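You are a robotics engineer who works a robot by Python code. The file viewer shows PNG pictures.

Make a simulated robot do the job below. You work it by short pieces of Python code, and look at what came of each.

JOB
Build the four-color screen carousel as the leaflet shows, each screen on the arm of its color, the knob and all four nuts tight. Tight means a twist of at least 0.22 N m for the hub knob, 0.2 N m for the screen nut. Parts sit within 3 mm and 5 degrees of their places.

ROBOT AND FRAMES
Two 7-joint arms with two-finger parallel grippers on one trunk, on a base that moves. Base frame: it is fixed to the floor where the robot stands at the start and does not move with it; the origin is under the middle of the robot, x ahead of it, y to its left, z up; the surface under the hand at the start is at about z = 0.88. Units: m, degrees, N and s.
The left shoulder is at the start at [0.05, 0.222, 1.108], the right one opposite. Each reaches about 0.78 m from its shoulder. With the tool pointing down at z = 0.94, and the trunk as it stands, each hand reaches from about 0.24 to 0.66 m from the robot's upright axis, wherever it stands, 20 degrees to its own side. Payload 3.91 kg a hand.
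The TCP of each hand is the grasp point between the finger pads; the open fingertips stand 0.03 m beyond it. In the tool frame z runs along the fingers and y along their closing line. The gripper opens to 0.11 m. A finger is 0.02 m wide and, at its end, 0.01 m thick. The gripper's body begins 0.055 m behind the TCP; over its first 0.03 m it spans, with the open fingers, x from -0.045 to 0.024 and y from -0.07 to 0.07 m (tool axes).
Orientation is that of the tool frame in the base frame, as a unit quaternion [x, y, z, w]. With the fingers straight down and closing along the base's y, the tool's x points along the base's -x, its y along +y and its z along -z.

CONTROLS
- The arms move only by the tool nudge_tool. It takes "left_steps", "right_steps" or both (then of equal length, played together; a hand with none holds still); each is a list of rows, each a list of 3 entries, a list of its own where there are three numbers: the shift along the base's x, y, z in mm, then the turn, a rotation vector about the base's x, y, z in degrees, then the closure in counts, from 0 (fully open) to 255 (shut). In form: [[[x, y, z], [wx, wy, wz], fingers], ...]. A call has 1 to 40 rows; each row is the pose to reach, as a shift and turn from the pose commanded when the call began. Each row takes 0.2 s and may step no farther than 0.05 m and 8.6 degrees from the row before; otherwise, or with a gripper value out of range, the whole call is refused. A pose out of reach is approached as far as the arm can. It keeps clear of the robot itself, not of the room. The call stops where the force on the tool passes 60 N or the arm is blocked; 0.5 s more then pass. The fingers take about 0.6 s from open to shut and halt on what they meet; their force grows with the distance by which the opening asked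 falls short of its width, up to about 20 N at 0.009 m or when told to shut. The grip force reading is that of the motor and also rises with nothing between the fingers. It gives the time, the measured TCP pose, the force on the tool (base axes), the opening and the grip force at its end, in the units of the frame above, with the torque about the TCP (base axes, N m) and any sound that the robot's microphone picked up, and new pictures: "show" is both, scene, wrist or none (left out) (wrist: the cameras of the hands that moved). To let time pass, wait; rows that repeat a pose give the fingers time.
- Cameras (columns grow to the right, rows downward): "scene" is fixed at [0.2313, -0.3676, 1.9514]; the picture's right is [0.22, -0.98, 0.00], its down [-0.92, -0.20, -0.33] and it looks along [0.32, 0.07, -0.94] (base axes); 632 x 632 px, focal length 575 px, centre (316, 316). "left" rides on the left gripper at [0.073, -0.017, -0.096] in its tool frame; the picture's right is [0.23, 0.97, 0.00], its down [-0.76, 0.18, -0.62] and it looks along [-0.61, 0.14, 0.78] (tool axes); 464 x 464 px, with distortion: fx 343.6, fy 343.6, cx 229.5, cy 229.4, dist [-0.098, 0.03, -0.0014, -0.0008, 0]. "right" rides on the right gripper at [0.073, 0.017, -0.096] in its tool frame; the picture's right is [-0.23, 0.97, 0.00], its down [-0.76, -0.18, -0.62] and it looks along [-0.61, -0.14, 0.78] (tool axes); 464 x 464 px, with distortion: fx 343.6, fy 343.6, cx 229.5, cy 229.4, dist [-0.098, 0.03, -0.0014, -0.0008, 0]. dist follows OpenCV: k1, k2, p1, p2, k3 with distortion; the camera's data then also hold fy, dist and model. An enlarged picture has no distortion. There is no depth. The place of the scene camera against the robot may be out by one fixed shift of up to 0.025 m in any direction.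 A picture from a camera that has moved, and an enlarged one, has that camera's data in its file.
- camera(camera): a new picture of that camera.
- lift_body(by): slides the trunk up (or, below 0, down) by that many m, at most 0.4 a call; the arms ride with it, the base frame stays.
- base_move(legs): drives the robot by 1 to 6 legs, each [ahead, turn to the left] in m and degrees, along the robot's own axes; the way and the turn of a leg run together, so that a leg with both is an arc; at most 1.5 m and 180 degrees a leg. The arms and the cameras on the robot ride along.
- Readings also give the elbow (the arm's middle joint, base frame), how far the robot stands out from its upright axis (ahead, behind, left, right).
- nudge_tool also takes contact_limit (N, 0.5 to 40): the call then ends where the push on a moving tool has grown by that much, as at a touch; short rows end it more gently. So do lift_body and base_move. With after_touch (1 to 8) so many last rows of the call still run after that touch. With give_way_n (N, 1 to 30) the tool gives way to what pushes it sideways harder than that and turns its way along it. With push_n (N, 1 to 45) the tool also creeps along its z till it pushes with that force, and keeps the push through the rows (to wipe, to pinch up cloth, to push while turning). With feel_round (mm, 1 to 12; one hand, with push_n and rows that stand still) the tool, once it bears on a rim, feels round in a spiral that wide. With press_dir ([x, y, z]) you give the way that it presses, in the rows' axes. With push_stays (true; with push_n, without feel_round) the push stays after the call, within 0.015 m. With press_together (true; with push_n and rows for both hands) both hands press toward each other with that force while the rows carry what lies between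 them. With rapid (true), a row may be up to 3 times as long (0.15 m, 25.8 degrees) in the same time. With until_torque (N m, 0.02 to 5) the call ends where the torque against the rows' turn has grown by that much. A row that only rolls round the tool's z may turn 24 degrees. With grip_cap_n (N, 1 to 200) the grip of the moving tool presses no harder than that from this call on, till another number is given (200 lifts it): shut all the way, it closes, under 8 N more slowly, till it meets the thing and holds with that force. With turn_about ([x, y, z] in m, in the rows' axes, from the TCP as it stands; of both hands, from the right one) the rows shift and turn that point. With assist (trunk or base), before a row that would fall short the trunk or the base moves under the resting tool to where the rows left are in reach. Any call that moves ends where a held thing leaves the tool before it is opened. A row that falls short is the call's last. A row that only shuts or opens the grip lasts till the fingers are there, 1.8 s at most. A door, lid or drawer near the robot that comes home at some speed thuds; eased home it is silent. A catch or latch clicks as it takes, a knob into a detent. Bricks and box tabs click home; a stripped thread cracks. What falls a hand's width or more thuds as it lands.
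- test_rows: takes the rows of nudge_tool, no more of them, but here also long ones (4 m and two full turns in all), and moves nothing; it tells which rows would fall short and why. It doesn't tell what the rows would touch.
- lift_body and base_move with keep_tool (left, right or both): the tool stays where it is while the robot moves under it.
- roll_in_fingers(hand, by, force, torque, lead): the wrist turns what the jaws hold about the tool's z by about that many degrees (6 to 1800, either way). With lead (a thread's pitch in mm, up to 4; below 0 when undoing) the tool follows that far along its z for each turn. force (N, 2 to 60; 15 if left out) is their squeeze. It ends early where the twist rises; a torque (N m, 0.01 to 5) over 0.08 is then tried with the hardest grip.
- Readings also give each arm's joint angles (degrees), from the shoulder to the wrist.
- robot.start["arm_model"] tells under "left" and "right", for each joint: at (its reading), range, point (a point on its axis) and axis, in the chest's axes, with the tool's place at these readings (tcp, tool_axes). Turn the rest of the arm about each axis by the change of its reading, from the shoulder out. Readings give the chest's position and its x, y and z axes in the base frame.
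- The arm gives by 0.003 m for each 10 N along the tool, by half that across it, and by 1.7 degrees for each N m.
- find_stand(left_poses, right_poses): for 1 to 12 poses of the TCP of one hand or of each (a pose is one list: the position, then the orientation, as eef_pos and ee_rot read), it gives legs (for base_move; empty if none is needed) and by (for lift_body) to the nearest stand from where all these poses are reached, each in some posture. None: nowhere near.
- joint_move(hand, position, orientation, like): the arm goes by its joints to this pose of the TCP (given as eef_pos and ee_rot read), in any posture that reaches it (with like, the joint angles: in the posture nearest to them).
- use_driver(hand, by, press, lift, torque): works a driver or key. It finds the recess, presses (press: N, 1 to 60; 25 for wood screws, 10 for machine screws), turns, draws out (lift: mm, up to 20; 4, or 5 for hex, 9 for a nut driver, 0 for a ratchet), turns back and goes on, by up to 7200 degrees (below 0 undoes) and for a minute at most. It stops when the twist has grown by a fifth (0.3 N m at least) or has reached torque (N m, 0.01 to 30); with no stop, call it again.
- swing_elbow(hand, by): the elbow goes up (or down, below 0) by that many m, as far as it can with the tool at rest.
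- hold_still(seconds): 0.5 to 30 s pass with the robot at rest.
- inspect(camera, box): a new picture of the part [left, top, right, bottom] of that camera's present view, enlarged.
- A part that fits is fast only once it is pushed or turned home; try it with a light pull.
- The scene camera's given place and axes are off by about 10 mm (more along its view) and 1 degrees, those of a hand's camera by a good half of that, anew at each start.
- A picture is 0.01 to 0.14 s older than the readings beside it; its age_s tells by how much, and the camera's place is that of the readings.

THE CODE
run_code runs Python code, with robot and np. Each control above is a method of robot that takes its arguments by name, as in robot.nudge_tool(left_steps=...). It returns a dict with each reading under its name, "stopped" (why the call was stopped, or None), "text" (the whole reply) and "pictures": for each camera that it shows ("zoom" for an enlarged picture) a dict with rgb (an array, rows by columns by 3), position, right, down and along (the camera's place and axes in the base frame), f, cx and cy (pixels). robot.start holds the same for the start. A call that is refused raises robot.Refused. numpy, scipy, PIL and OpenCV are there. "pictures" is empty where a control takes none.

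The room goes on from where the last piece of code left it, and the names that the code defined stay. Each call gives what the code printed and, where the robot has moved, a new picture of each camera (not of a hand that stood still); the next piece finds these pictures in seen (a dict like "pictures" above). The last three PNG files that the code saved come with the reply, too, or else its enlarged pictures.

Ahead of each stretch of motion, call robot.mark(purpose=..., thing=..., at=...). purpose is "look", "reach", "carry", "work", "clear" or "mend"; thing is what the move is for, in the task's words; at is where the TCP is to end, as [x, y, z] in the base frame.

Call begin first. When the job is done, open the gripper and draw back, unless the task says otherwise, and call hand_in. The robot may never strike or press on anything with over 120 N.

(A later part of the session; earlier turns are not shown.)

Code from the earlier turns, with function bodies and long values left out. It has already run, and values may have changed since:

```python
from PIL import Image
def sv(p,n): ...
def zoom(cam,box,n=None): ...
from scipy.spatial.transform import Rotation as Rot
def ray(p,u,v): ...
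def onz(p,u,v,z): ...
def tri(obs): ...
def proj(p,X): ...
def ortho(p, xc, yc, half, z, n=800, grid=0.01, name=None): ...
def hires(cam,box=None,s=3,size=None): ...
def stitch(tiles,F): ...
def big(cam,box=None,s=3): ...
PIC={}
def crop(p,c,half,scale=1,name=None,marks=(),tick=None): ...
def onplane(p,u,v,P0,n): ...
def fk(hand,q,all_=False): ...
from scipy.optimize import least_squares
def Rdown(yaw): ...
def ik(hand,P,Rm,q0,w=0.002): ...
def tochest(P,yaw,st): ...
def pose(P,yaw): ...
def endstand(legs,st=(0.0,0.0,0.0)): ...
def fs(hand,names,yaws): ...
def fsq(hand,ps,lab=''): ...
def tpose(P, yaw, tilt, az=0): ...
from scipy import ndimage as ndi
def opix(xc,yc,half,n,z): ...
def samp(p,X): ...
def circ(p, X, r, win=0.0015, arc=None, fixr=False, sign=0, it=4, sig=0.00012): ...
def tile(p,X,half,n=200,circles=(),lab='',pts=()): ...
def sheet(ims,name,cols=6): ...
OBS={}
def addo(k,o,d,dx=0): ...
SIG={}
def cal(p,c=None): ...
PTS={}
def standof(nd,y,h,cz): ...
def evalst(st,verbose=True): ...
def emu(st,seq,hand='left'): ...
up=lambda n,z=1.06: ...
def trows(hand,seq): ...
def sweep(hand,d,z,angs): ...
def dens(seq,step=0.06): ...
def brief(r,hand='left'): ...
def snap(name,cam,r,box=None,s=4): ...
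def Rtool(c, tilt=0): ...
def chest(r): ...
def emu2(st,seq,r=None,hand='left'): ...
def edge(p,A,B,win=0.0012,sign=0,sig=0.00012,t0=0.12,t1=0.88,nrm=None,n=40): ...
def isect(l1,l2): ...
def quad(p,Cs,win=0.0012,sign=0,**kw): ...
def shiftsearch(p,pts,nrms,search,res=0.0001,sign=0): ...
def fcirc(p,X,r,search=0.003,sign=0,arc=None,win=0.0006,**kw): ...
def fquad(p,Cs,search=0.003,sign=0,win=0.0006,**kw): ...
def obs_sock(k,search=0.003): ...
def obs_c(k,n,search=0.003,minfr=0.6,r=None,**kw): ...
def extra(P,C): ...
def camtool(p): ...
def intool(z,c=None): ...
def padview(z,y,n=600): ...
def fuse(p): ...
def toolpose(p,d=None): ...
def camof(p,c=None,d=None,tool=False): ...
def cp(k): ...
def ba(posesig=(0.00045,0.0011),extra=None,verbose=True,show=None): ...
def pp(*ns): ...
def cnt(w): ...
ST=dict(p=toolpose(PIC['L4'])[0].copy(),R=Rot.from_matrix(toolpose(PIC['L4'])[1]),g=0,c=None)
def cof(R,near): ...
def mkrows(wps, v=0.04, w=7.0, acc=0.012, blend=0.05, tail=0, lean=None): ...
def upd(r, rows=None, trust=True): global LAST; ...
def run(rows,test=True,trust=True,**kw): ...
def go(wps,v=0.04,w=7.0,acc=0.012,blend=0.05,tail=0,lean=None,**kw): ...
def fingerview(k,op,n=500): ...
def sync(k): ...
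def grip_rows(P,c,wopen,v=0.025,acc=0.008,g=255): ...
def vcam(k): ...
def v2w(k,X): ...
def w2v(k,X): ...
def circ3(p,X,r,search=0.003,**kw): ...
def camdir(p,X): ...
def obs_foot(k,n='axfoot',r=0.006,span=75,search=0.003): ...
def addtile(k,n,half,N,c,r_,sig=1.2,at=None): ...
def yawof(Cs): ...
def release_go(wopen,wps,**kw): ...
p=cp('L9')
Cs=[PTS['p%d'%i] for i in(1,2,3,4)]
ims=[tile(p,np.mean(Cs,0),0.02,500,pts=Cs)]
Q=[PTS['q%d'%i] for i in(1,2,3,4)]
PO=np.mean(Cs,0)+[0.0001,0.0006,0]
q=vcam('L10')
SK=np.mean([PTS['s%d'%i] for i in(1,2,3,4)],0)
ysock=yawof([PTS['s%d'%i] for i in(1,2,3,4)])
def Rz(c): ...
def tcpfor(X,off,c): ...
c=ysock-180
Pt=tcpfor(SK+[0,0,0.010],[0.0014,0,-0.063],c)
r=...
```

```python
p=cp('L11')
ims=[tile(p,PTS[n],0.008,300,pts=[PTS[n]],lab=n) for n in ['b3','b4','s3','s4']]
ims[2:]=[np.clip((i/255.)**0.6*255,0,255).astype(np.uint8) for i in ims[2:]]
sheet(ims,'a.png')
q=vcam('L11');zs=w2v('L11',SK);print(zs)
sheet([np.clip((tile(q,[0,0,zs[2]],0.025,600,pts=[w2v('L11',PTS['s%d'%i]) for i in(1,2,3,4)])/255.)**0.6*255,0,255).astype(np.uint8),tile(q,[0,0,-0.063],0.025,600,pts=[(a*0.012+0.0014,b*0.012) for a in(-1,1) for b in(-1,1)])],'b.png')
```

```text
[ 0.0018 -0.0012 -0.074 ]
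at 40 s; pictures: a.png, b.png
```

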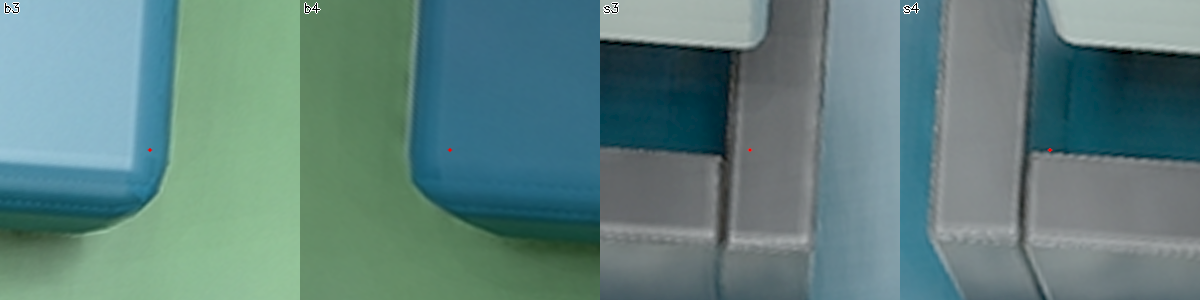

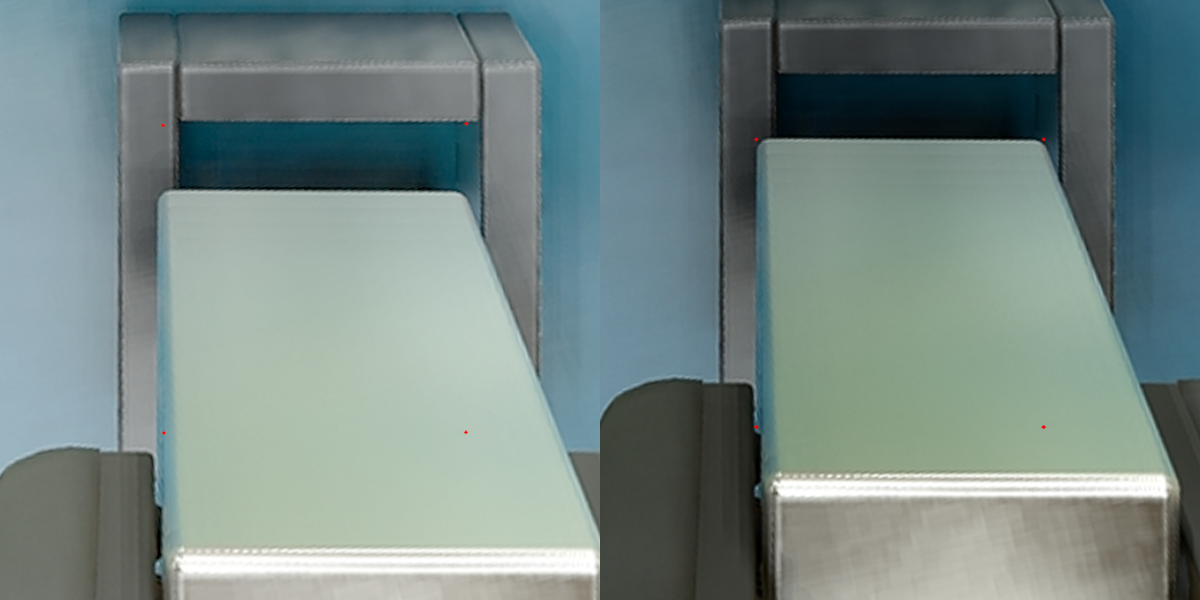

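```python
addtile('L11','b3',0.008,300,133,170);addtile('L11','b4',0.008,300,135,163,sig=2);addtile('L11','s3',0.008,300,126,156,sig=0.8);addtile('L11','s4',0.008,300,128,151,sig=0.8)
sd=ba(extra=extra,show=1);sync('L11')
SK=np.mean([PTS['s%d'%i] for i in(1,2,3,4)],0);print(w2v('L11',SK))
def lower(xy,c,zs,first=0.003,g=255,v=0.005):
    rows=mkrows([((xy[0],xy[1],ST['p'][2]-first),c,g)],v=0.004,acc=0.004)
    d0=rows[-1][0];z=ST['p'][2]-first
    for zt in zs:
        n=max(1,int(np.ceil((z-zt)/v-1e-6)))
        for zz in np.linspace(z,zt,n+1)[1:]: rows.append([[d0[0],d0[1],round((zz-ST['p'][2])*1000,2)],rows[-1][1],g])
        z=zt
    return rows
tgt=v2w('L11',[0.0023,-0.00246,-0.074]);Pt=tcpfor(tgt,[0.0016,-0.0001,-0.063],c);print(Pt,ST['p'])
zend=PTS['axfoot'][2]+0.063
rows=lower(Pt[:2],c,[Pt[2]+0.001,Pt[2]-0.002,zend+0.002,zend,zend-0.002],v=0.004)
r=run(rows,contact_limit=5)
snap('L12','left',r,[100,60,380,300],s=3);Image.fromarray(PIC['L12']['rgb']).save('a.png')
```

```text
scene [-8.6  -1.04 12.64] [-0.445  0.676  0.723] sd [1.47 1.59 1.62] [0.082 0.076 0.036]
left [ 4.31 -1.02 -1.22] [-0.379 -0.65   0.117] sd [0.22 0.99 1.26] [0.056 0.061 0.043]
{'w': 9.69, 'zt': 31.09, 'yp': 0.71, 'xc': -0.06} [0.1  1.55 0.21 0.27]
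pad [-0.6  0.4 -0.2 -0.6  0.1 -0.3  0.2 -0.2  0.9  0.8 -0.5 -0.   0.  -0.1 -0.6  0.4 -0.2 -0.6  0.1 -0.3  0.2 -0.2  0.9  0.8 -0.5 -0.   0.  -0.1]
L11 4 med 1.48 max 2.4 b4 [ 0.34 -0.76 -0.2 ] [-0.012 -0.016  0.041]
sync mm [ 0.21 -1.09  0.  ] tilt deg [0.02 0.29]
[ 0.0024 -0.0023 -0.0733]
[ 0.3262 -0.4614  0.9667] [ 0.3267 -0.4642  0.9777]
stop: stopped in row 10 (left hand): the force on the tool changed by as much as was asked; the commanded pose now lies on the row's line, as far along as the tool got | t 42.6 | pos [0.3273, -0.4604, 0.9522] rot [0.032, 0.999, -0.001, -0.001] | F [-0.7, -0.8, 0.5] T [-0.06, -0.01, 0.01] | open 0.0232 grip 20.1
   q [85.7, 19.3, -88.4, 86.2, -94.0, 89.7, -60.3] base [0.0324, -0.0974, -56.4] chest [0.0317, -0.094, 1.165]
    ["left joints allow a turn about the tool's z of: [110.0, -230.0]", 'stops so far: 1', "stopped in row 10 (left hand): the force on the tool changed by as much as was asked; the commanded pose now lies on the row's line, as far along as the tool got"]
at 43 s; pictures: scene, left, a.png
```

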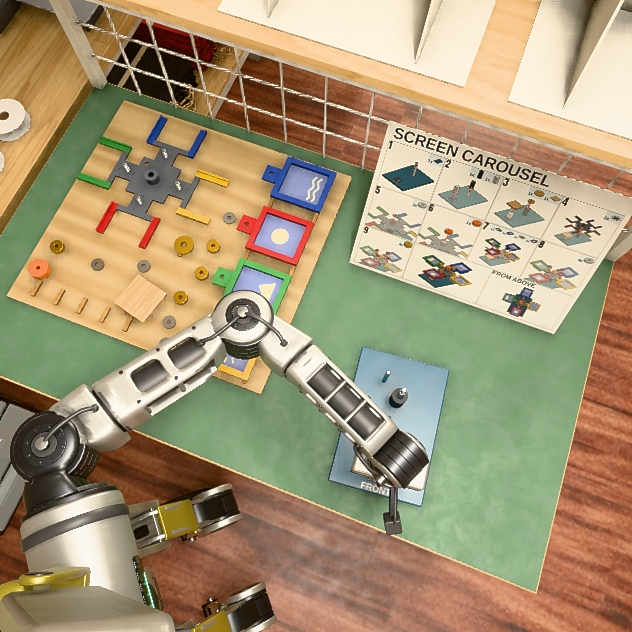

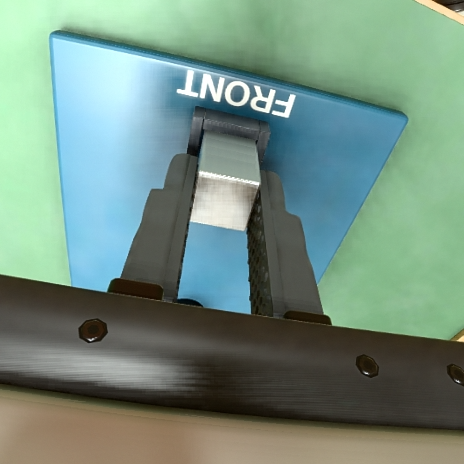

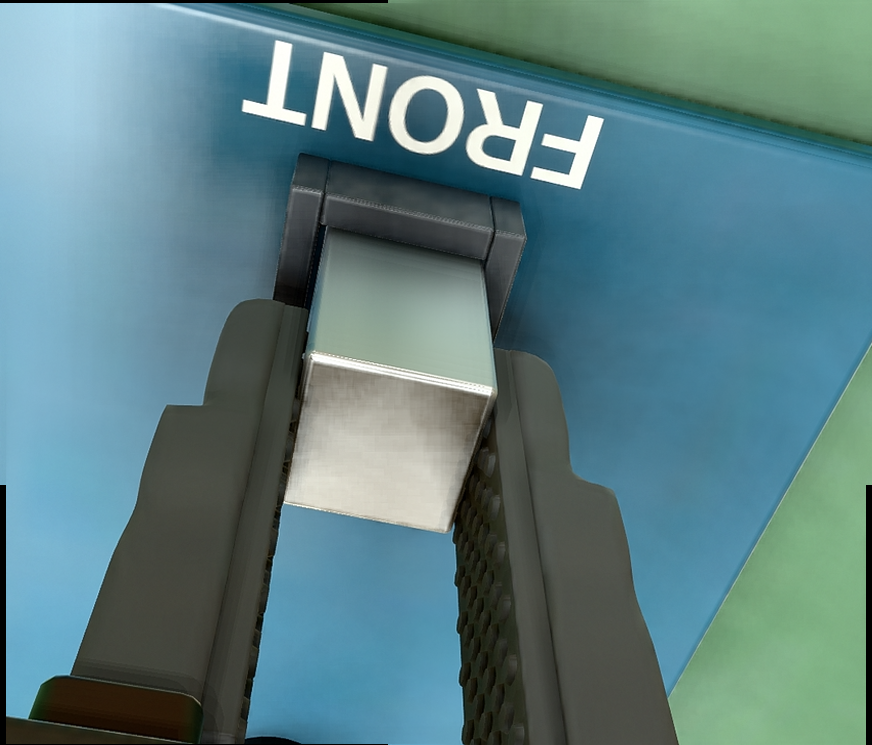

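```python
print(v2w('L12',[0.0016,0,-0.0135]) if fuse(PIC['L12']) is None else '')
ST['p']=toolpose(PIC['L12'])[0].copy()
BR=PTS['brass'].copy();print(BR)
robot.mark(purpose='clear',thing='grey post',at=[ST['p'][0],ST['p'][1],1.0])
r=release_go(0.042,[((ST['p'][0],ST['p'][1],0.99),ST['c'],None)])
robot.mark(purpose='reach',thing='brass washer',at=[BR[0],BR[1],0.92])
r=go([((0.36,-0.40,1.03),-180,cnt(0.05)),((0.60,-0.15,1.02),-165,cnt(0.06)),((BR[0],BR[1],0.965),-160,cnt(0.062))],blend=0.1)
snap('L13','left',r,[0,0,464,300],s=3);Image.fromarray(PIC['L13']['rgb']).save('a.png')
```

```text
[ 0.3242 -0.4602  0.9387]
[ 0.682  -0.0034  0.8966]
rows 5
   reading-expected mm [1.1 0.7 0.3] deg [-0.11  0.12  0.  ]
stop: None | t 44.3 | pos [0.327, -0.4596, 0.9903] rot [0.032, 0.999, -0.001, -0.001] | F [-0.1, 0.5, 0.6] T [-0.01, -0.02, 0.03] | open 0.0415 grip 0.0
   q [89.1, 19.4, -86.1, 86.6, -90.9, 93.4, -59.9] base [0.0324, -0.0974, -56.4] chest [0.0317, -0.0939, 1.1651]
    ["left joints allow a turn about the tool's z of: [110.0, -230.0]", 'stops so far: 1']
rows 19
   reading-expected mm [ 1.2 -0.4 -1.3] deg [ 0.04 -0.23 -0.3 ]
stop: None | t 48.5 | pos [0.6832, -0.0038, 0.9637] rot [-0.171, 0.985, 0.0, 0.002] | F [-0.3, -0.2, 0.0] T [-0.01, 0.0, -0.01] | open 0.0613 grip 0.1
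   q [81.8, 103.1, -85.6, 91.9, -88.3, 86.1, -114.9] base [0.0324, -0.0974, -56.4] chest [0.0325, -0.0941, 1.1626]
    ["left joints allow a turn about the tool's z of: [50.0, -280.0]", 'stops so far: 1']
at 49 s; pictures: scene, left, a.png
```

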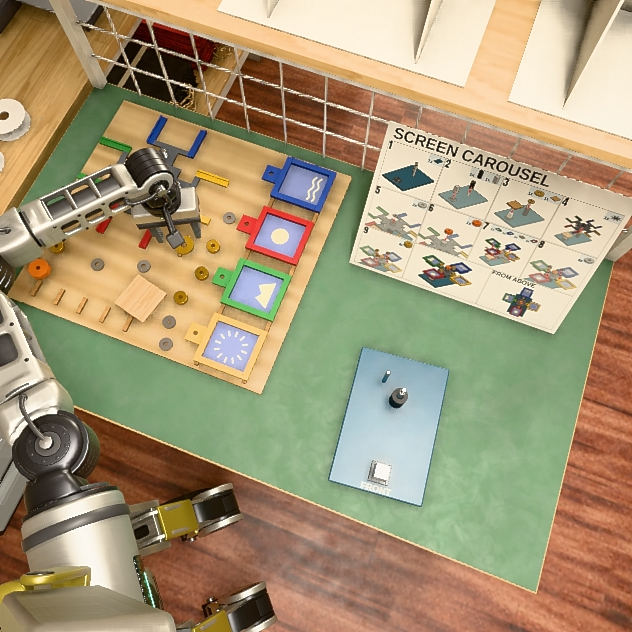

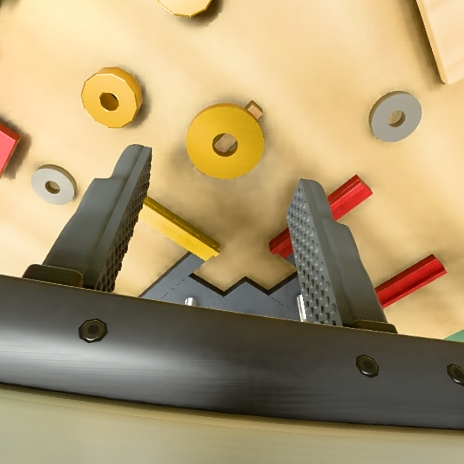

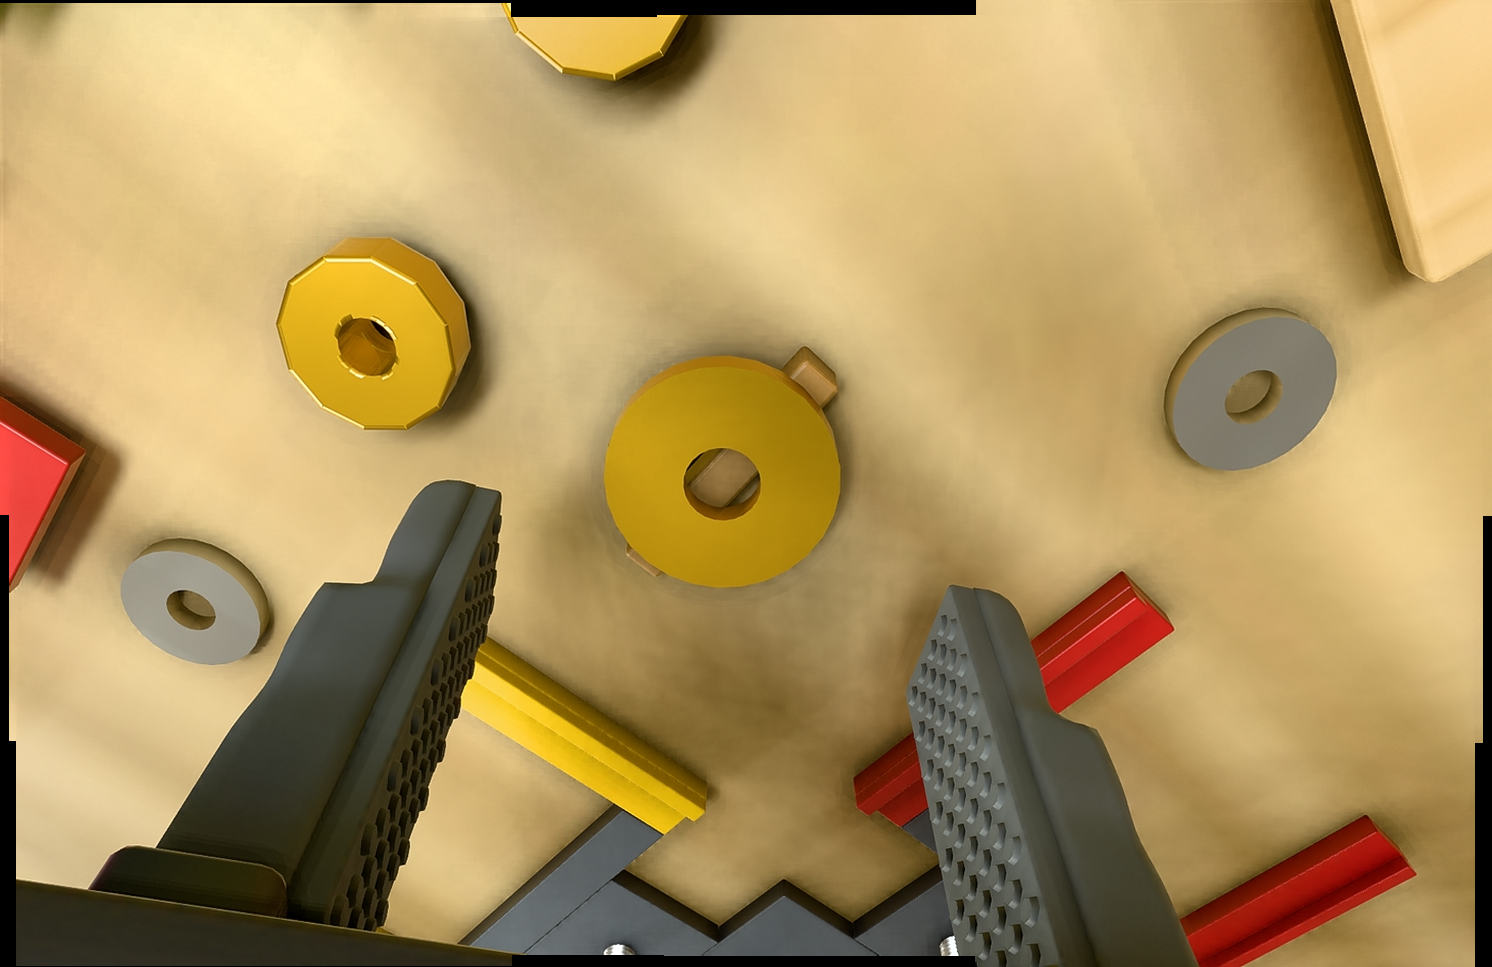

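```python
ims=[obs_c('L13',n,0.003) for n in ['brass','w2','w3','n2']]
sd=ba(extra=extra,show=1);sync('L13');pp('brass','w3','n2')
p=cp('L13');B=PTS['brass'];print(circ(p,B,0.02,win=0.001))
for dz in [0.004,0.005,0.006,0.007]: print(dz,circ(p,B-[0,0,dz],0.02,win=0.0008,arc=[(190,240)],fixr=True)[0]-B)
def basecheck():
    z=dict(zoom('scene',[335,345,455,465]),cam='scene');p=cal(z)
    C=fcirc(p,PTS['axle'],0.003,0.004)[0];C0=onz(cp('S1'),*OBS[('S1','axle')],PTS['axle'][2])
    z2=dict(zoom('scene',[320,410,430,520]),cam='scene');p2=cal(z2);out=[]
    for pp_ in(cp('S1'),p2):
        l=edge(pp_,PTS['b4']+[-0.002,0,0],PTS['b3']+[-0.002,0,0],win=0.003);out.append(np.array(l[:2]))
    print('axle shift mm',(C-C0)*1000,'front edge shift',(out[1]-out[0])[:,0]*1000)
    return p
p=basecheck();sheet(ims,'a.png')
```

```text
scene [-8.96 -0.98 12.36] [-0.438  0.692  0.712] sd [1.42 1.54 1.61] [0.078 0.073 0.034]
left [ 4.35 -1.12 -1.3 ] [-0.399 -0.659  0.102] sd [0.21 0.99 1.26] [0.054 0.058 0.041]
{'w': 9.7, 'zt': 31.16, 'yp': 0.74, 'xc': -0.03} [0.1  1.56 0.21 0.26]
pad [-0.5  0.3 -0.1 -0.6  0.1 -0.3  0.2 -0.1  0.8  0.8 -0.4  0.1  0.1 -0.  -0.5  0.3 -0.1 -0.6  0.1 -0.3  0.2 -0.1  0.8  0.8 -0.4  0.1  0.1 -0. ]
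L13 4 med 0.08 max 0.1 n2 [-0.14 -0.31 -0.56] [-0.016 -0.011 -0.001]
sync mm [-0.52  0.75 -0.6 ] tilt deg [ 0.19 -0.07]
brass [ 0.6819 -0.0034  0.8969] [0.4 0.3 1.7]
w3 [ 0.7633 -0.075   0.8889] [0.5 0.3 1.6]
n2 [ 0.6909 -0.0618  0.8998] [0.4 0.3 1.6]
(array([ 0.6819, -0.0034,  0.8969]), np.float64(0.01994454663912655), np.float64(0.9333333333333333), 3.1550210503643956e-05)
0.004 [-0.0003 -0.0001 -0.004 ]
0.005 [ 0.0001  0.     -0.005 ]
0.006 [ 0.0004  0.0002 -0.006 ]
0.007 [ 0.0007  0.0003 -0.007 ]
axle shift mm [ 0.0552 -0.0315  0.    ] front edge shift [-0.0338 -0.0707]
at 49 s; pictures: a.png
```

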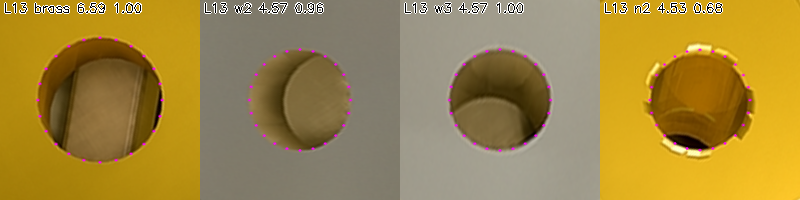

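```python
B=PTS['brass'].copy()
r=run(grip_rows(np.r_[B[:2],0.9203],-160,0.052))
assert abs(r['left_opening']-0.039)<0.003
robot.mark(purpose='carry',thing='brass washer onto the axle',at=[0.4585,-0.470,0.969])
AX=PTS['axle'].copy()
r=go([((B[0],B[1],0.99),-160,255),((0.58,-0.25,1.04),-150,255),((AX[0]+0.01,AX[1]+0.03,1.045),-138,255),((AX[0],AX[1]+0.0015,1.030),-138,255)],blend=0.07)
snap('L14','left',r,[0,0,464,300],s=3);Image.fromarray(PIC['L14']['rgb']).save('a.png')
```

```text
reading-expected mm [-0.2 -0.8  1.8] deg [-0.13  0.09  0.51]
stop: None | t 50.6 | pos [0.6817, -0.0042, 0.9221] rot [-0.178, 0.984, -0.001, -0.001] | F [0.9, 0.0, 0.2] T [-0.01, -0.02, -0.05] | open 0.0377 grip 19.8
   q [78.2, 101.9, -90.6, 91.0, -87.6, 77.8, -114.2] base [0.0324, -0.0974, -56.4] chest [0.0326, -0.0941, 1.1626]
    ["left joints allow a turn about the tool's z of: [50.0, -280.0]", 'stops so far: 1']
rows 18
   reading-expected mm [ 2.2 -1.5  0.9] deg [-0.02  0.36 -0.16]
stop: None | t 54.6 | pos [0.4604, -0.47, 1.0309] rot [-0.357, 0.934, 0.001, -0.003] | F [0.4, 0.2, 0.0] T [0.02, -0.01, -0.01] | open 0.0377 grip 20.1
   q [91.6, 24.9, -81.7, 67.9, -91.7, 98.8, -38.4] base [0.0324, -0.0974, -56.4] chest [0.0328, -0.0937, 1.1662]
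    ["left joints allow a turn about the tool's z of: [130.0, -210.0]", 'stops so far: 1']
at 55 s; pictures: scene, left, a.png
```

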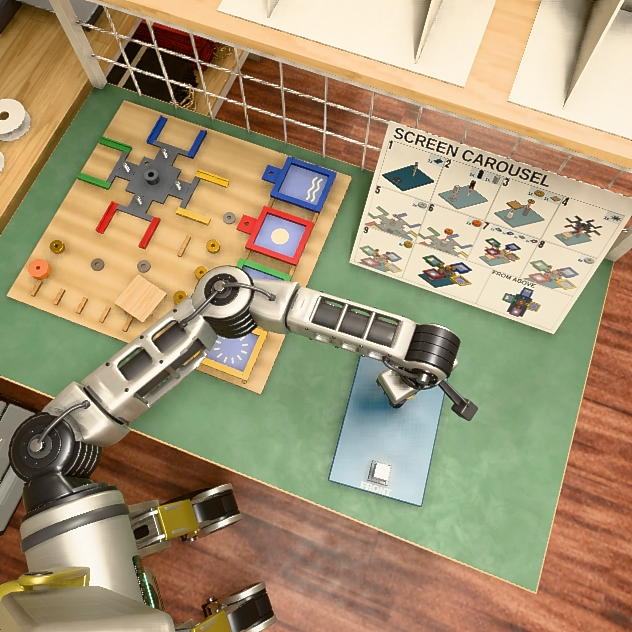

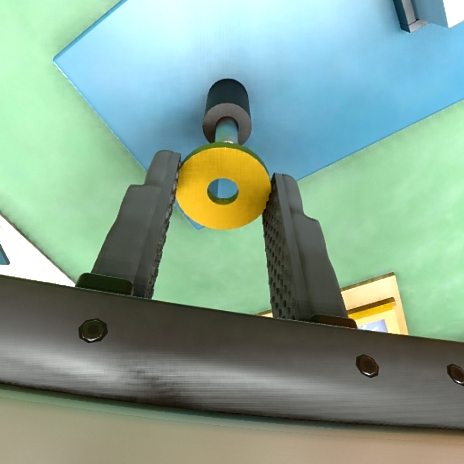

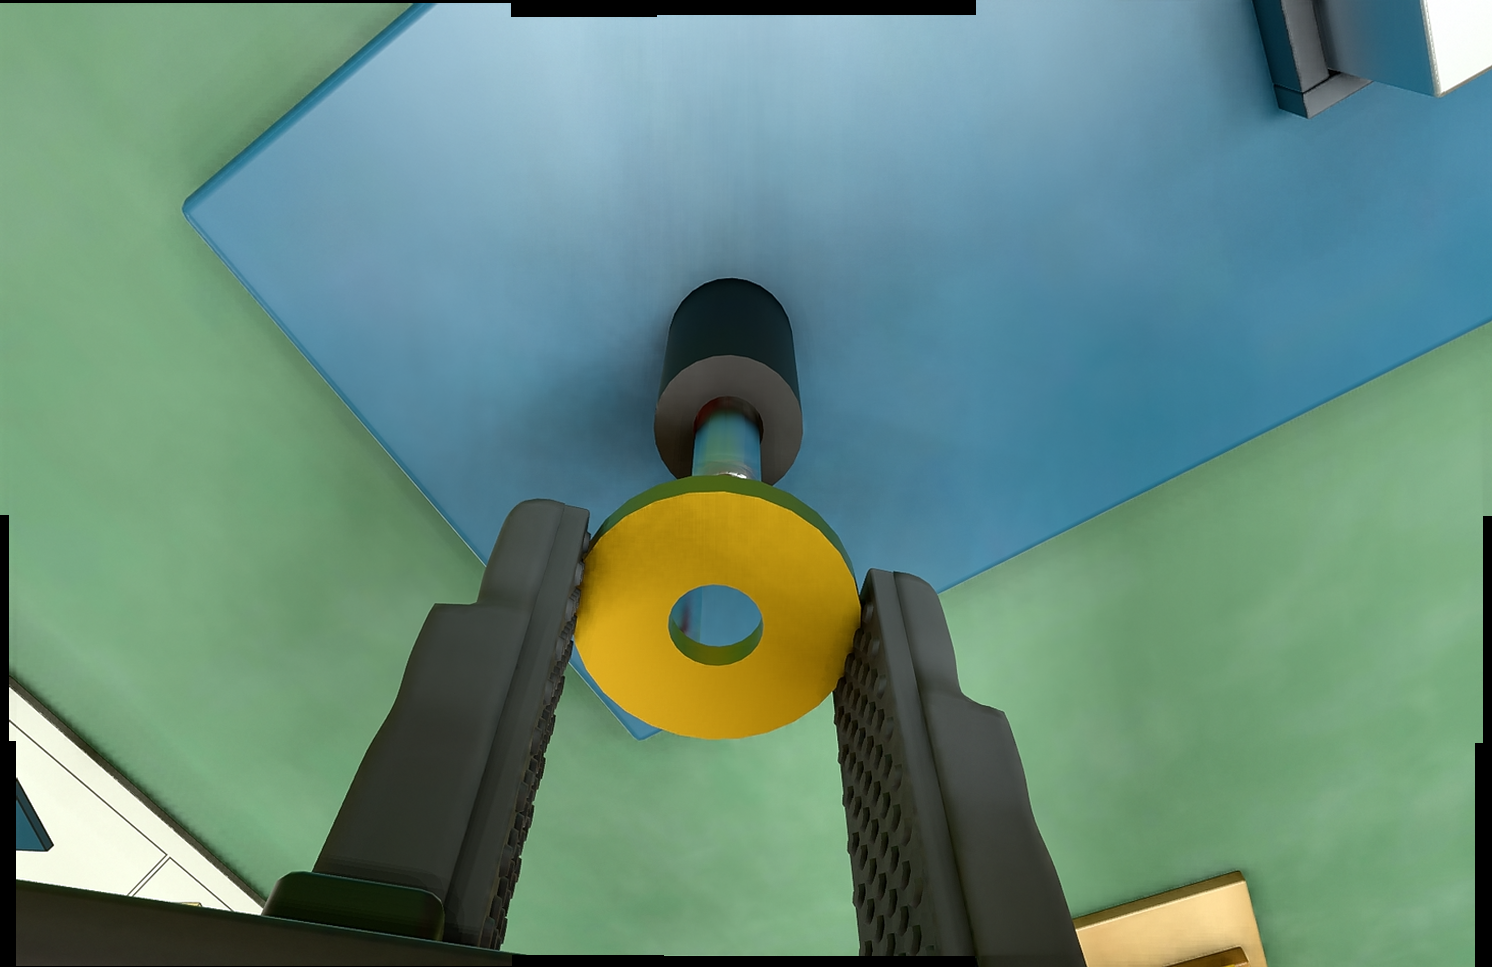

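```python
def ringpts(p,C,r,win=0.0006,arc=None,sign=0,sig=0.00012):
    th=np.radians(np.linspace(0,360,120,endpoint=False) if arc is None else np.concatenate([np.arange(a,b,2.) for a,b in arc]))
    st=0.00003;ds=np.arange(-win-4*sig,win+4*sig,st);rr=r+ds
    P=np.stack([C[0]+np.cos(th)[:,None]*rr,C[1]+np.sin(th)[:,None]*rr,np.full((len(th),len(rr)),C[2])],-1)
    G=ndi.gaussian_filter1d(samp(p,P),sig/st,axis=1,order=1,mode='nearest');g=np.linalg.norm(G,axis=2) if sign==0 else sign*G.mean(2)
    g[:,np.abs(ds)>win]=0;ok=g.max(1)>0.25*np.median(g.max(1))
    return P[np.arange(len(th)),g.argmax(1)][ok]
def disc(p,C,rings,win=0.0008):
    # rings: (radius, arc); concentric circles in one plane; returns centre, lean (deg about x, y), inlier share
    o=p['position'];E=[ringpts(p,C,r,win,arc) for r,arc in rings]
    def f(x):
        n=Rot.from_rotvec([x[3],x[4],0]).apply([0,0,1]);out=[]
        for (r,_),e in zip(rings,E):
            d=e-o;X=o+d*(((x[:3]-o)@n)/(d@n))[:,None];out.append(np.linalg.norm(X-x[:3],axis=1)-r)
        return np.concatenate(out)
    s=least_squares(f,np.r_[C,0,0],loss='cauchy',f_scale=0.0001,x_scale=[1e-3]*3+[1e-2]*2)
    return s.x[:3],np.round(np.degrees(s.x[3:]),2),round(float(np.mean(np.abs(s.fun)<0.00015)),2)
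q=vcam('L14');a=circ3(q,[0,0,-0.024],0.0066);print(a)
HB=disc(q,a[0],[(0.0066,None),(0.01996,[(-60,60),(120,240)])]);print(HB)
p=cp('L14');zs=PTS['axfoot'][2]+0.05
C,rr,fr,_=fcirc(p,np.r_[PTS['axle'][:2],zs],0.014,0.003,arc=[(130,310)]);print(C,rr,fr,w2v('L14',C))
C2=fcirc(p,PTS['axfoot'],0.014,0.003,arc=[(170,275)],fixr=True)[0];print(C2,w2v('L14',C2))
def rodedges(k,X,z0,z1,r):
    # sideways offset of an upright rod from its two outlines (across the line of sight)
    p=cp(k);d=p['position']-X;d[2]=0;d/=np.linalg.norm(d);s=np.array([-d[1],d[0],0]);o=[]
    for sg in(-1,1):
        A=np.r_[X[:2],z0]+sg*r*s;B=np.r_[X[:2],z1]+sg*r*s;l=edge(p,A,B,win=0.002,nrm=s,t0=0,t1=1);o.append((((l[0]+l[1])/2-X)@s,l[2]))
    return s,(o[0][0]+o[1][0])/2,o[1][0]-o[0][0],o[0][1],o[1][1]
print(rodedges('L14',PTS['axle'],0.947,0.962,0.006))
sheet([tile(p,PTS[n],0.008,300,pts=[PTS[n]],lab=n) for n in ['b1','b2','s1']],'a.png');print(w2v('L14',PTS['axle']))
```

```text
(array([-0.0007, -0.    , -0.0249]), np.float64(1.0), array([-0.0001,  0.0001, -0.024 ]), np.float64(0.006548828479944696))
(array([-0.0006,  0.    , -0.0248]), array([-0.41,  0.44]), 0.99)
[ 0.4582 -0.4704  0.9407] 0.013959078555159465 0.9166666666666666 [ 0.0005 -0.0006 -0.0907]
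[ 0.4582 -0.4703  0.8907] [ 0.0001 -0.0004 -0.1407]
(array([ 0.7999, -0.6001,  0.    ]), np.float64(0.0003654065674538877), np.float64(0.011986697928509565), 1.0, 0.9)
[ 0.0005 -0.001  -0.0435]
at 55 s; pictures: a.png
```

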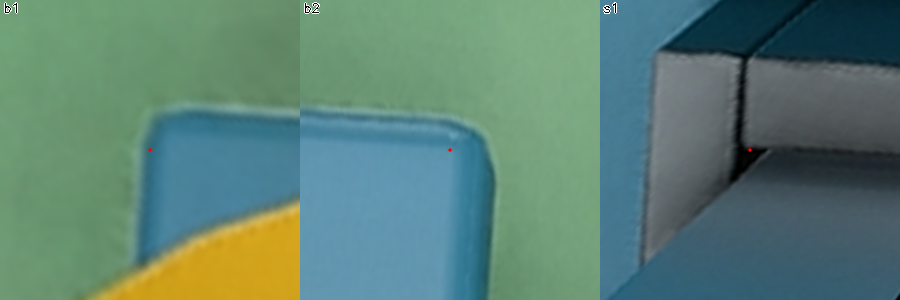

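```python
sync('L14')
Pt=tcpfor([0.4585,-0.4704,0.9402],[-0.0006,0,-0.0298],-138);print(Pt)
r=run(lower(Pt[:2],-138,[Pt[2]+0.003,Pt[2]+0.0005,Pt[2]-0.001],first=0.005),contact_limit=4)
snap('L15','left',r,[100,60,380,320],s=3);Image.fromarray(PIC['L15']['rgb']).save('a.png')
```

```text
sync mm [ 0.09 -0.92  0.87] tilt deg [-0.42 -0.07]
[ 0.4581 -0.4708  0.97  ]
   reading-expected mm [0.2 0.7 1. ] deg [-0.07 -0.15  0.3 ]
stop: None | t 58.1 | pos [0.4583, -0.4701, 0.97] rot [-0.361, 0.933, -0.001, 0.001] | F [0.1, 0.5, 2.3] T [-0.02, -0.05, 0.0] | open 0.0377 grip 19.5
   q [85.9, 25.6, -84.0, 69.7, -95.1, 92.7, -37.1] base [0.0324, -0.0974, -56.4] chest [0.0327, -0.0936, 1.1663]
    ["left joints allow a turn about the tool's z of: [130.0, -210.0]", 'stops so far: 1']
at 58 s; pictures: scene, left, a.png
```

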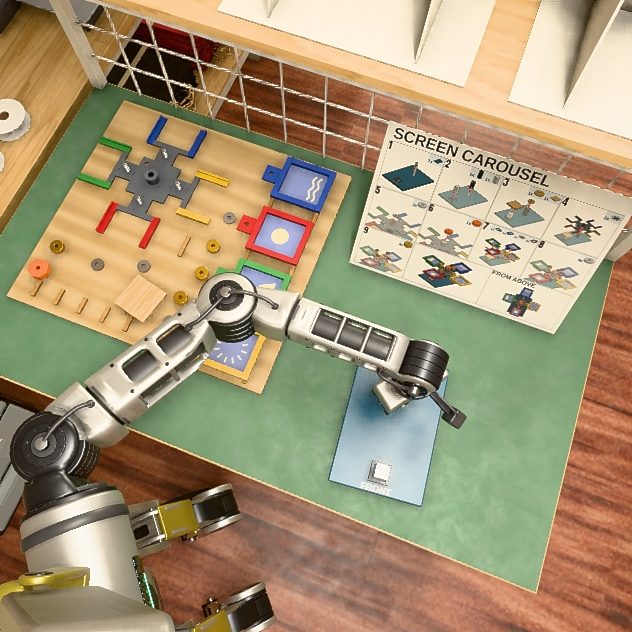

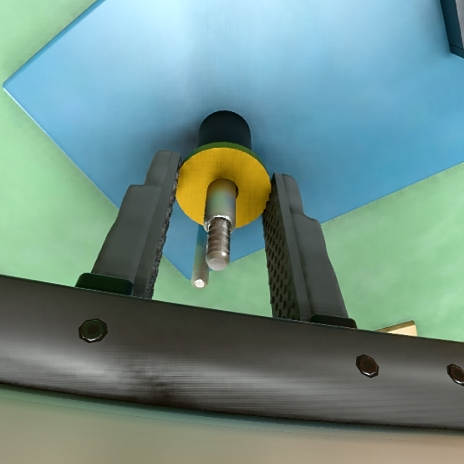

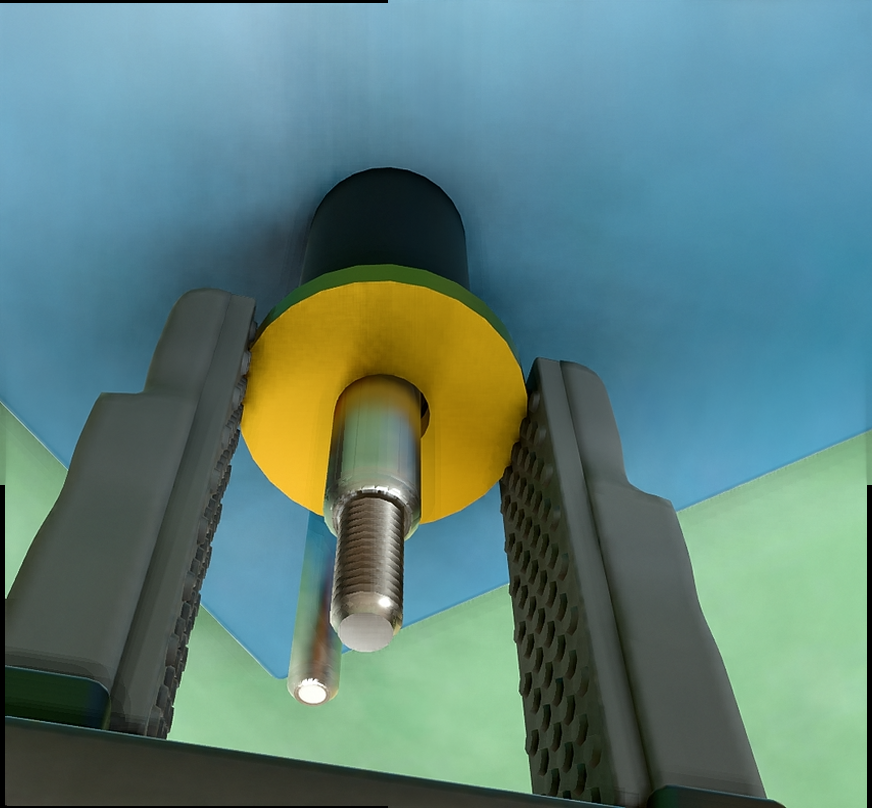

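```python
ims=[obs_c('L15','axle',0.002),obs_c('L15','pin',0.002,r=2.0)]
sd=ba(extra=extra,verbose=False);sync('L15');pp('axle','pin','axfoot')
Q=[PTS['q%d'%i] for i in(1,2,3,4)];QC=np.mean(Q,0);yq=yawof(Q);print(QC,yq)
robot.mark(purpose='clear',thing='brass washer',at=[ST['p'][0],ST['p'][1],1.035])
r=release_go(0.054,[((ST['p'][0],ST['p'][1],1.035),ST['c'],None)])
robot.mark(purpose='reach',thing='wooden platen',at=[QC[0],QC[1],0.926])
r=go([((0.48,-0.43,1.05),-135,cnt(0.06)),((0.56,-0.12,1.03),-118,cnt(0.085)),((QC[0],QC[1],0.975),yq-90,cnt(0.095))],blend=0.1)
snap('L16','left',r,[0,0,464,300],s=3);Image.fromarray(PIC['L16']['rgb']).save('a.png');sheet(ims,'b.png')
```

```text
sync mm [-0.45  1.13  0.26] tilt deg [ 0.09 -0.02]
axle [ 0.4583 -0.47    0.9879] [0.3 0.2 1.6]
pin [ 0.49   -0.4422  0.9599] [0.3 0.3 1.6]
axfoot [ 0.4584 -0.47    0.8906] [0.3 0.3 1.6]
[0.5526 0.0441 0.9039] -22.092503235350183
rows 6
   reading-expected mm [-1.  -0.5 -0.1] deg [-0.07 -0.15  0.18]
stop: None | t 59.9 | pos [0.4567, -0.47, 1.0349] rot [-0.363, 0.932, -0.001, 0.001] | F [0.2, 0.1, 0.0] T [0.02, -0.02, -0.01] | open 0.0537 grip 0.2
   q [91.9, 25.0, -81.5, 68.9, -91.9, 99.2, -37.1] base [0.0324, -0.0974, -56.4] chest [0.0327, -0.0937, 1.1662]
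    ["left joints allow a turn about the tool's z of: [130.0, -210.0]", 'stops so far: 1']
rows 17
   reading-expected mm [-2.1  0.2 -1.4] deg [ 0.   -0.   -0.24]
stop: None | t 63.9 | pos [0.5505, 0.0443, 0.9736] rot [-0.557, 0.831, 0.0, 0.0] | F [-0.6, -0.2, 0.2] T [0.02, 0.02, -0.02] | open 0.0944 grip 0.1
   q [87.7, 127.6, -90.0, 123.9, -90.0, 87.8, -59.5] base [0.0324, -0.0974, -56.4] chest [0.0342, -0.0949, 1.1674]
    ["left joints allow a turn about the tool's z of: [110.0, -230.0]", 'stops so far: 1']
at 64 s; pictures: scene, left, a.png, b.png
```

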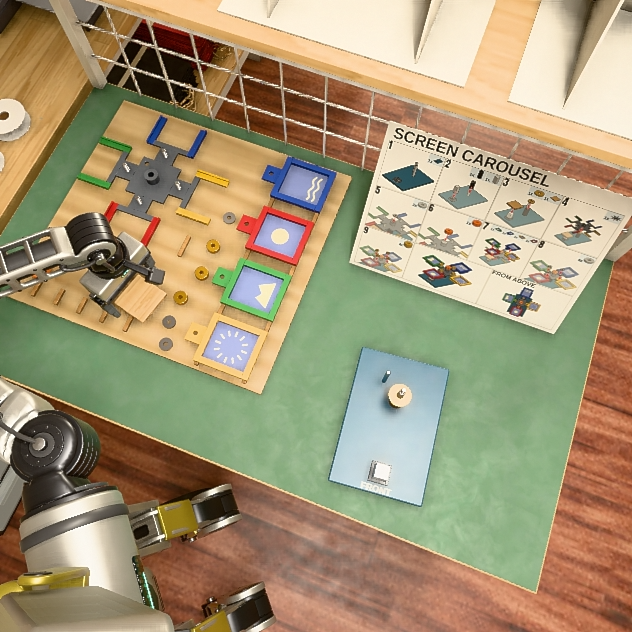

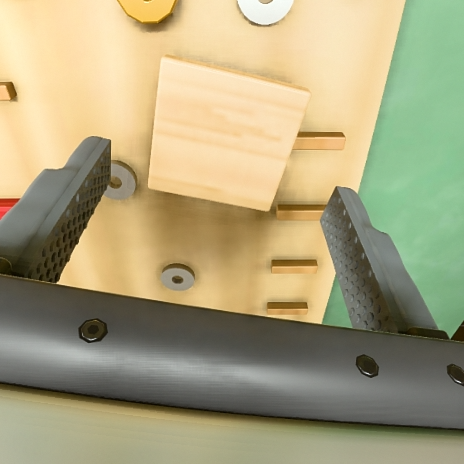

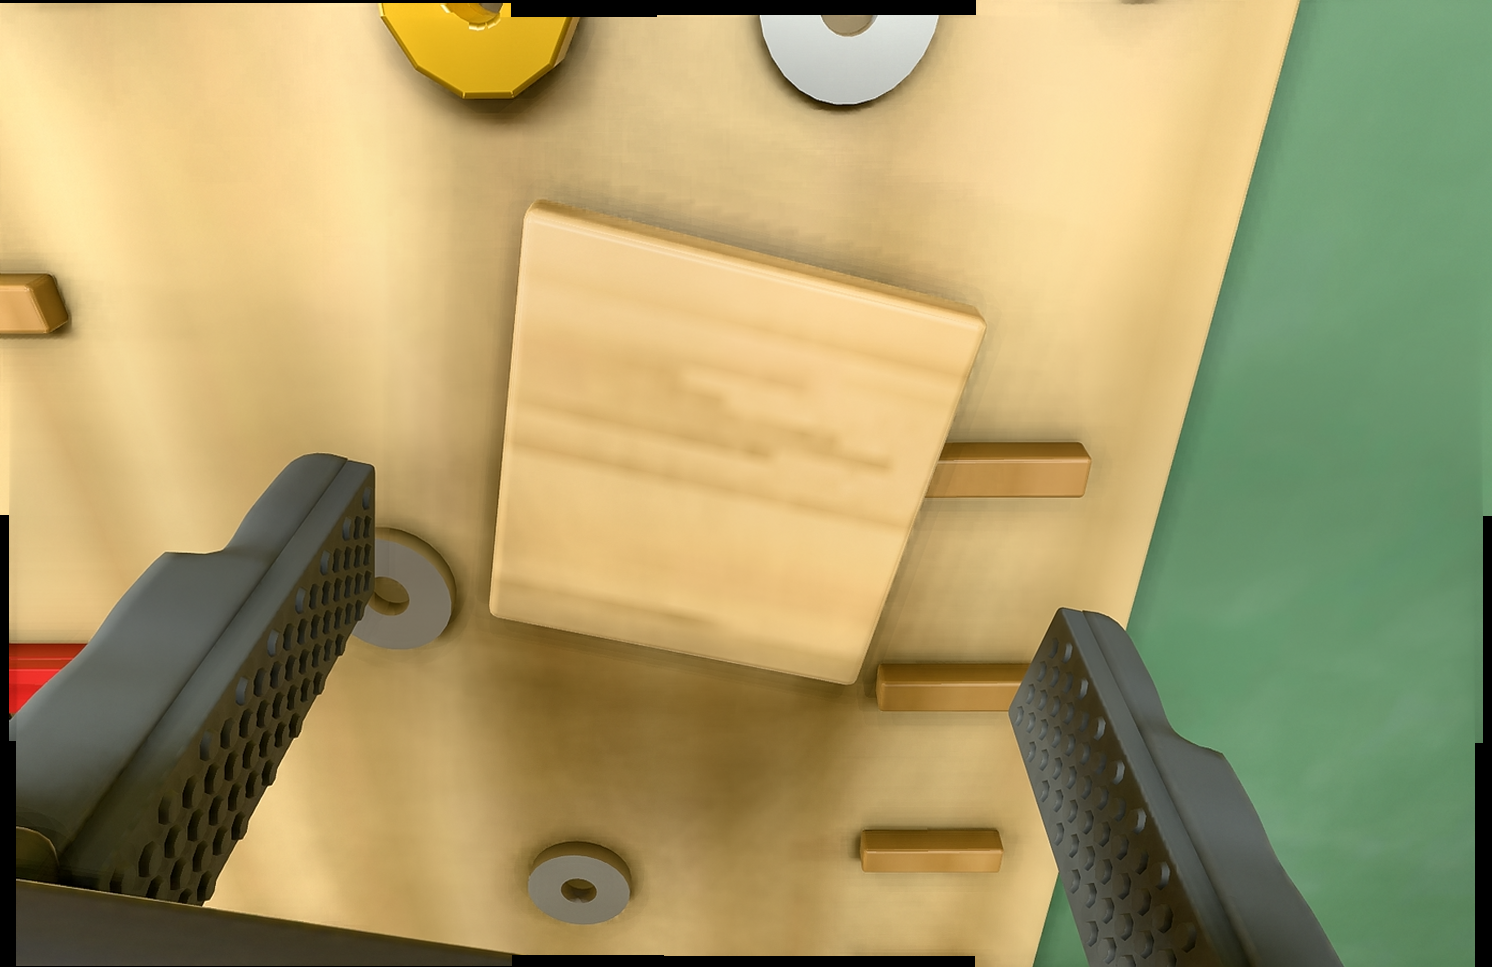

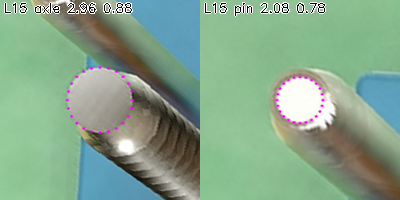

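```python
obs_c('L16','w1',0.003)
for n in ['w2']:
    p=cp('L16');C,rr,fr,_=fcirc(p,PTS[n],0.013,0.003,arc=[(130,270)],fixr=True);print(C,fr);OBS[('L16',n)]=proj(p,C);SIG[('L16',n)]=0.8
C,rr,fr,_=fcirc(p,PTS['w4'],0.013,0.003,arc=[(0,140)],fixr=True);print(C,fr,PTS['w4']);OBS[('L16','w4')]=proj(p,C);SIG[('L16','w4')]=0.8
sd=ba(extra=extra,verbose=False);sync('L16')
def enh(im):
    g=im.astype(np.float32);lo,hi=np.percentile(g,[1,99.5],axis=(0,1));return np.clip((g-lo)/(hi-lo)*255,0,255).astype(np.uint8)
q=vcam('L16');qc=w2v('L16',QC);print(qc)
sheet([enh(tile(q,[0,0,qc[2]],0.045,900,pts=[w2v('L16',PTS['q%d'%i]) for i in(1,2,3,4)]))],'a.png')
```

```text
[0.6219 0.0622 0.8888] 0.8297872340425532
[ 0.5213 -0.0181  0.8888] 1.0 [ 0.5216 -0.0177  0.8888]
sync mm [-0.25  0.65 -0.63] tilt deg [-0.03 -0.03]
[ 0.0001  0.0017 -0.0696]
at 64 s; pictures: a.png
```

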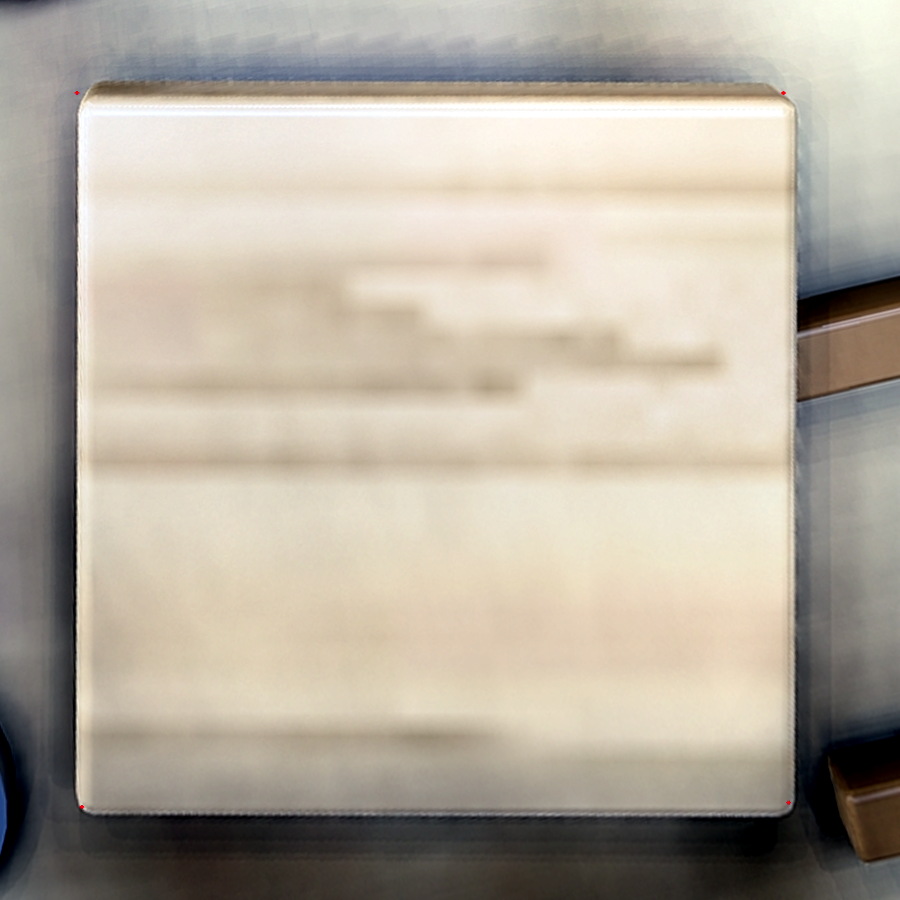

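```python
OBS.pop(('L16','w2'));sd=ba(extra=extra,verbose=False);sync('L16')
G=v2w('L16',[-0.0012,0.00135,-0.0696]);print(G);c=ST['c']
r=run(grip_rows(np.r_[G[:2],0.9255],c,0.084))
assert abs(r['left_opening']-0.071)<0.003
snap('L17','left',r,[60,20,420,300],s=3)
SK=np.mean([PTS['s%d'%i] for i in(1,2,3,4)],0);c=ysock-90
robot.mark(purpose='carry',thing='wooden platen onto the post',at=[SK[0],SK[1],0.97])
r=go([((G[0],G[1],0.99),ST['c'],255),((0.52,-0.15,1.02),-104,255),((SK[0]+0.02,SK[1]+0.05,1.015),c,255),((SK[0],SK[1]+0.001,0.992),c,255)],blend=0.07)
snap('L18','left',r,[0,0,464,300],s=3);Image.fromarray(PIC['L18']['rgb']).save('a.png')
```

```text
sync mm [-0.12 -0.08 -0.29] tilt deg [-0.04  0.04]
[0.5526 0.0454 0.9036]
   reading-expected mm [ 1.7 -1.1  0.6] deg [0.03 0.16 0.09]
stop: None | t 66.0 | pos [0.5543, 0.0443, 0.9261] rot [-0.557, 0.831, 0.001, -0.001] | F [-0.1, 0.2, 0.2] T [-0.03, -0.03, 0.0] | open 0.0713 grip 20.2
   q [86.6, 126.3, -98.9, 122.4, -94.6, 79.2, -59.3] base [0.0324, -0.0974, -56.4] chest [0.0329, -0.0942, 1.1664]
    ["left joints allow a turn about the tool's z of: [110.0, -230.0]", 'stops so far: 1']
rows 19
   reading-expected mm [ 2.1 -1.7 -0.1] deg [ 0.07 -0.41 -0.05]
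stop: None | t 70.1 | pos [0.3267, -0.4622, 0.9919] rot [-0.684, 0.729, -0.002, 0.003] | F [-0.7, -0.3, -0.6] T [0.03, -0.01, 0.01] | open 0.0713 grip 19.9
   q [88.0, 18.7, -84.4, 86.0, -92.5, 95.1, 30.2] base [0.0324, -0.0974, -56.4] chest [0.0343, -0.0943, 1.1671]
    ["left joints allow a turn about the tool's z of: [200.0, -140.0]", 'stops so far: 1']
at 70 s; pictures: scene, left, a.png
```

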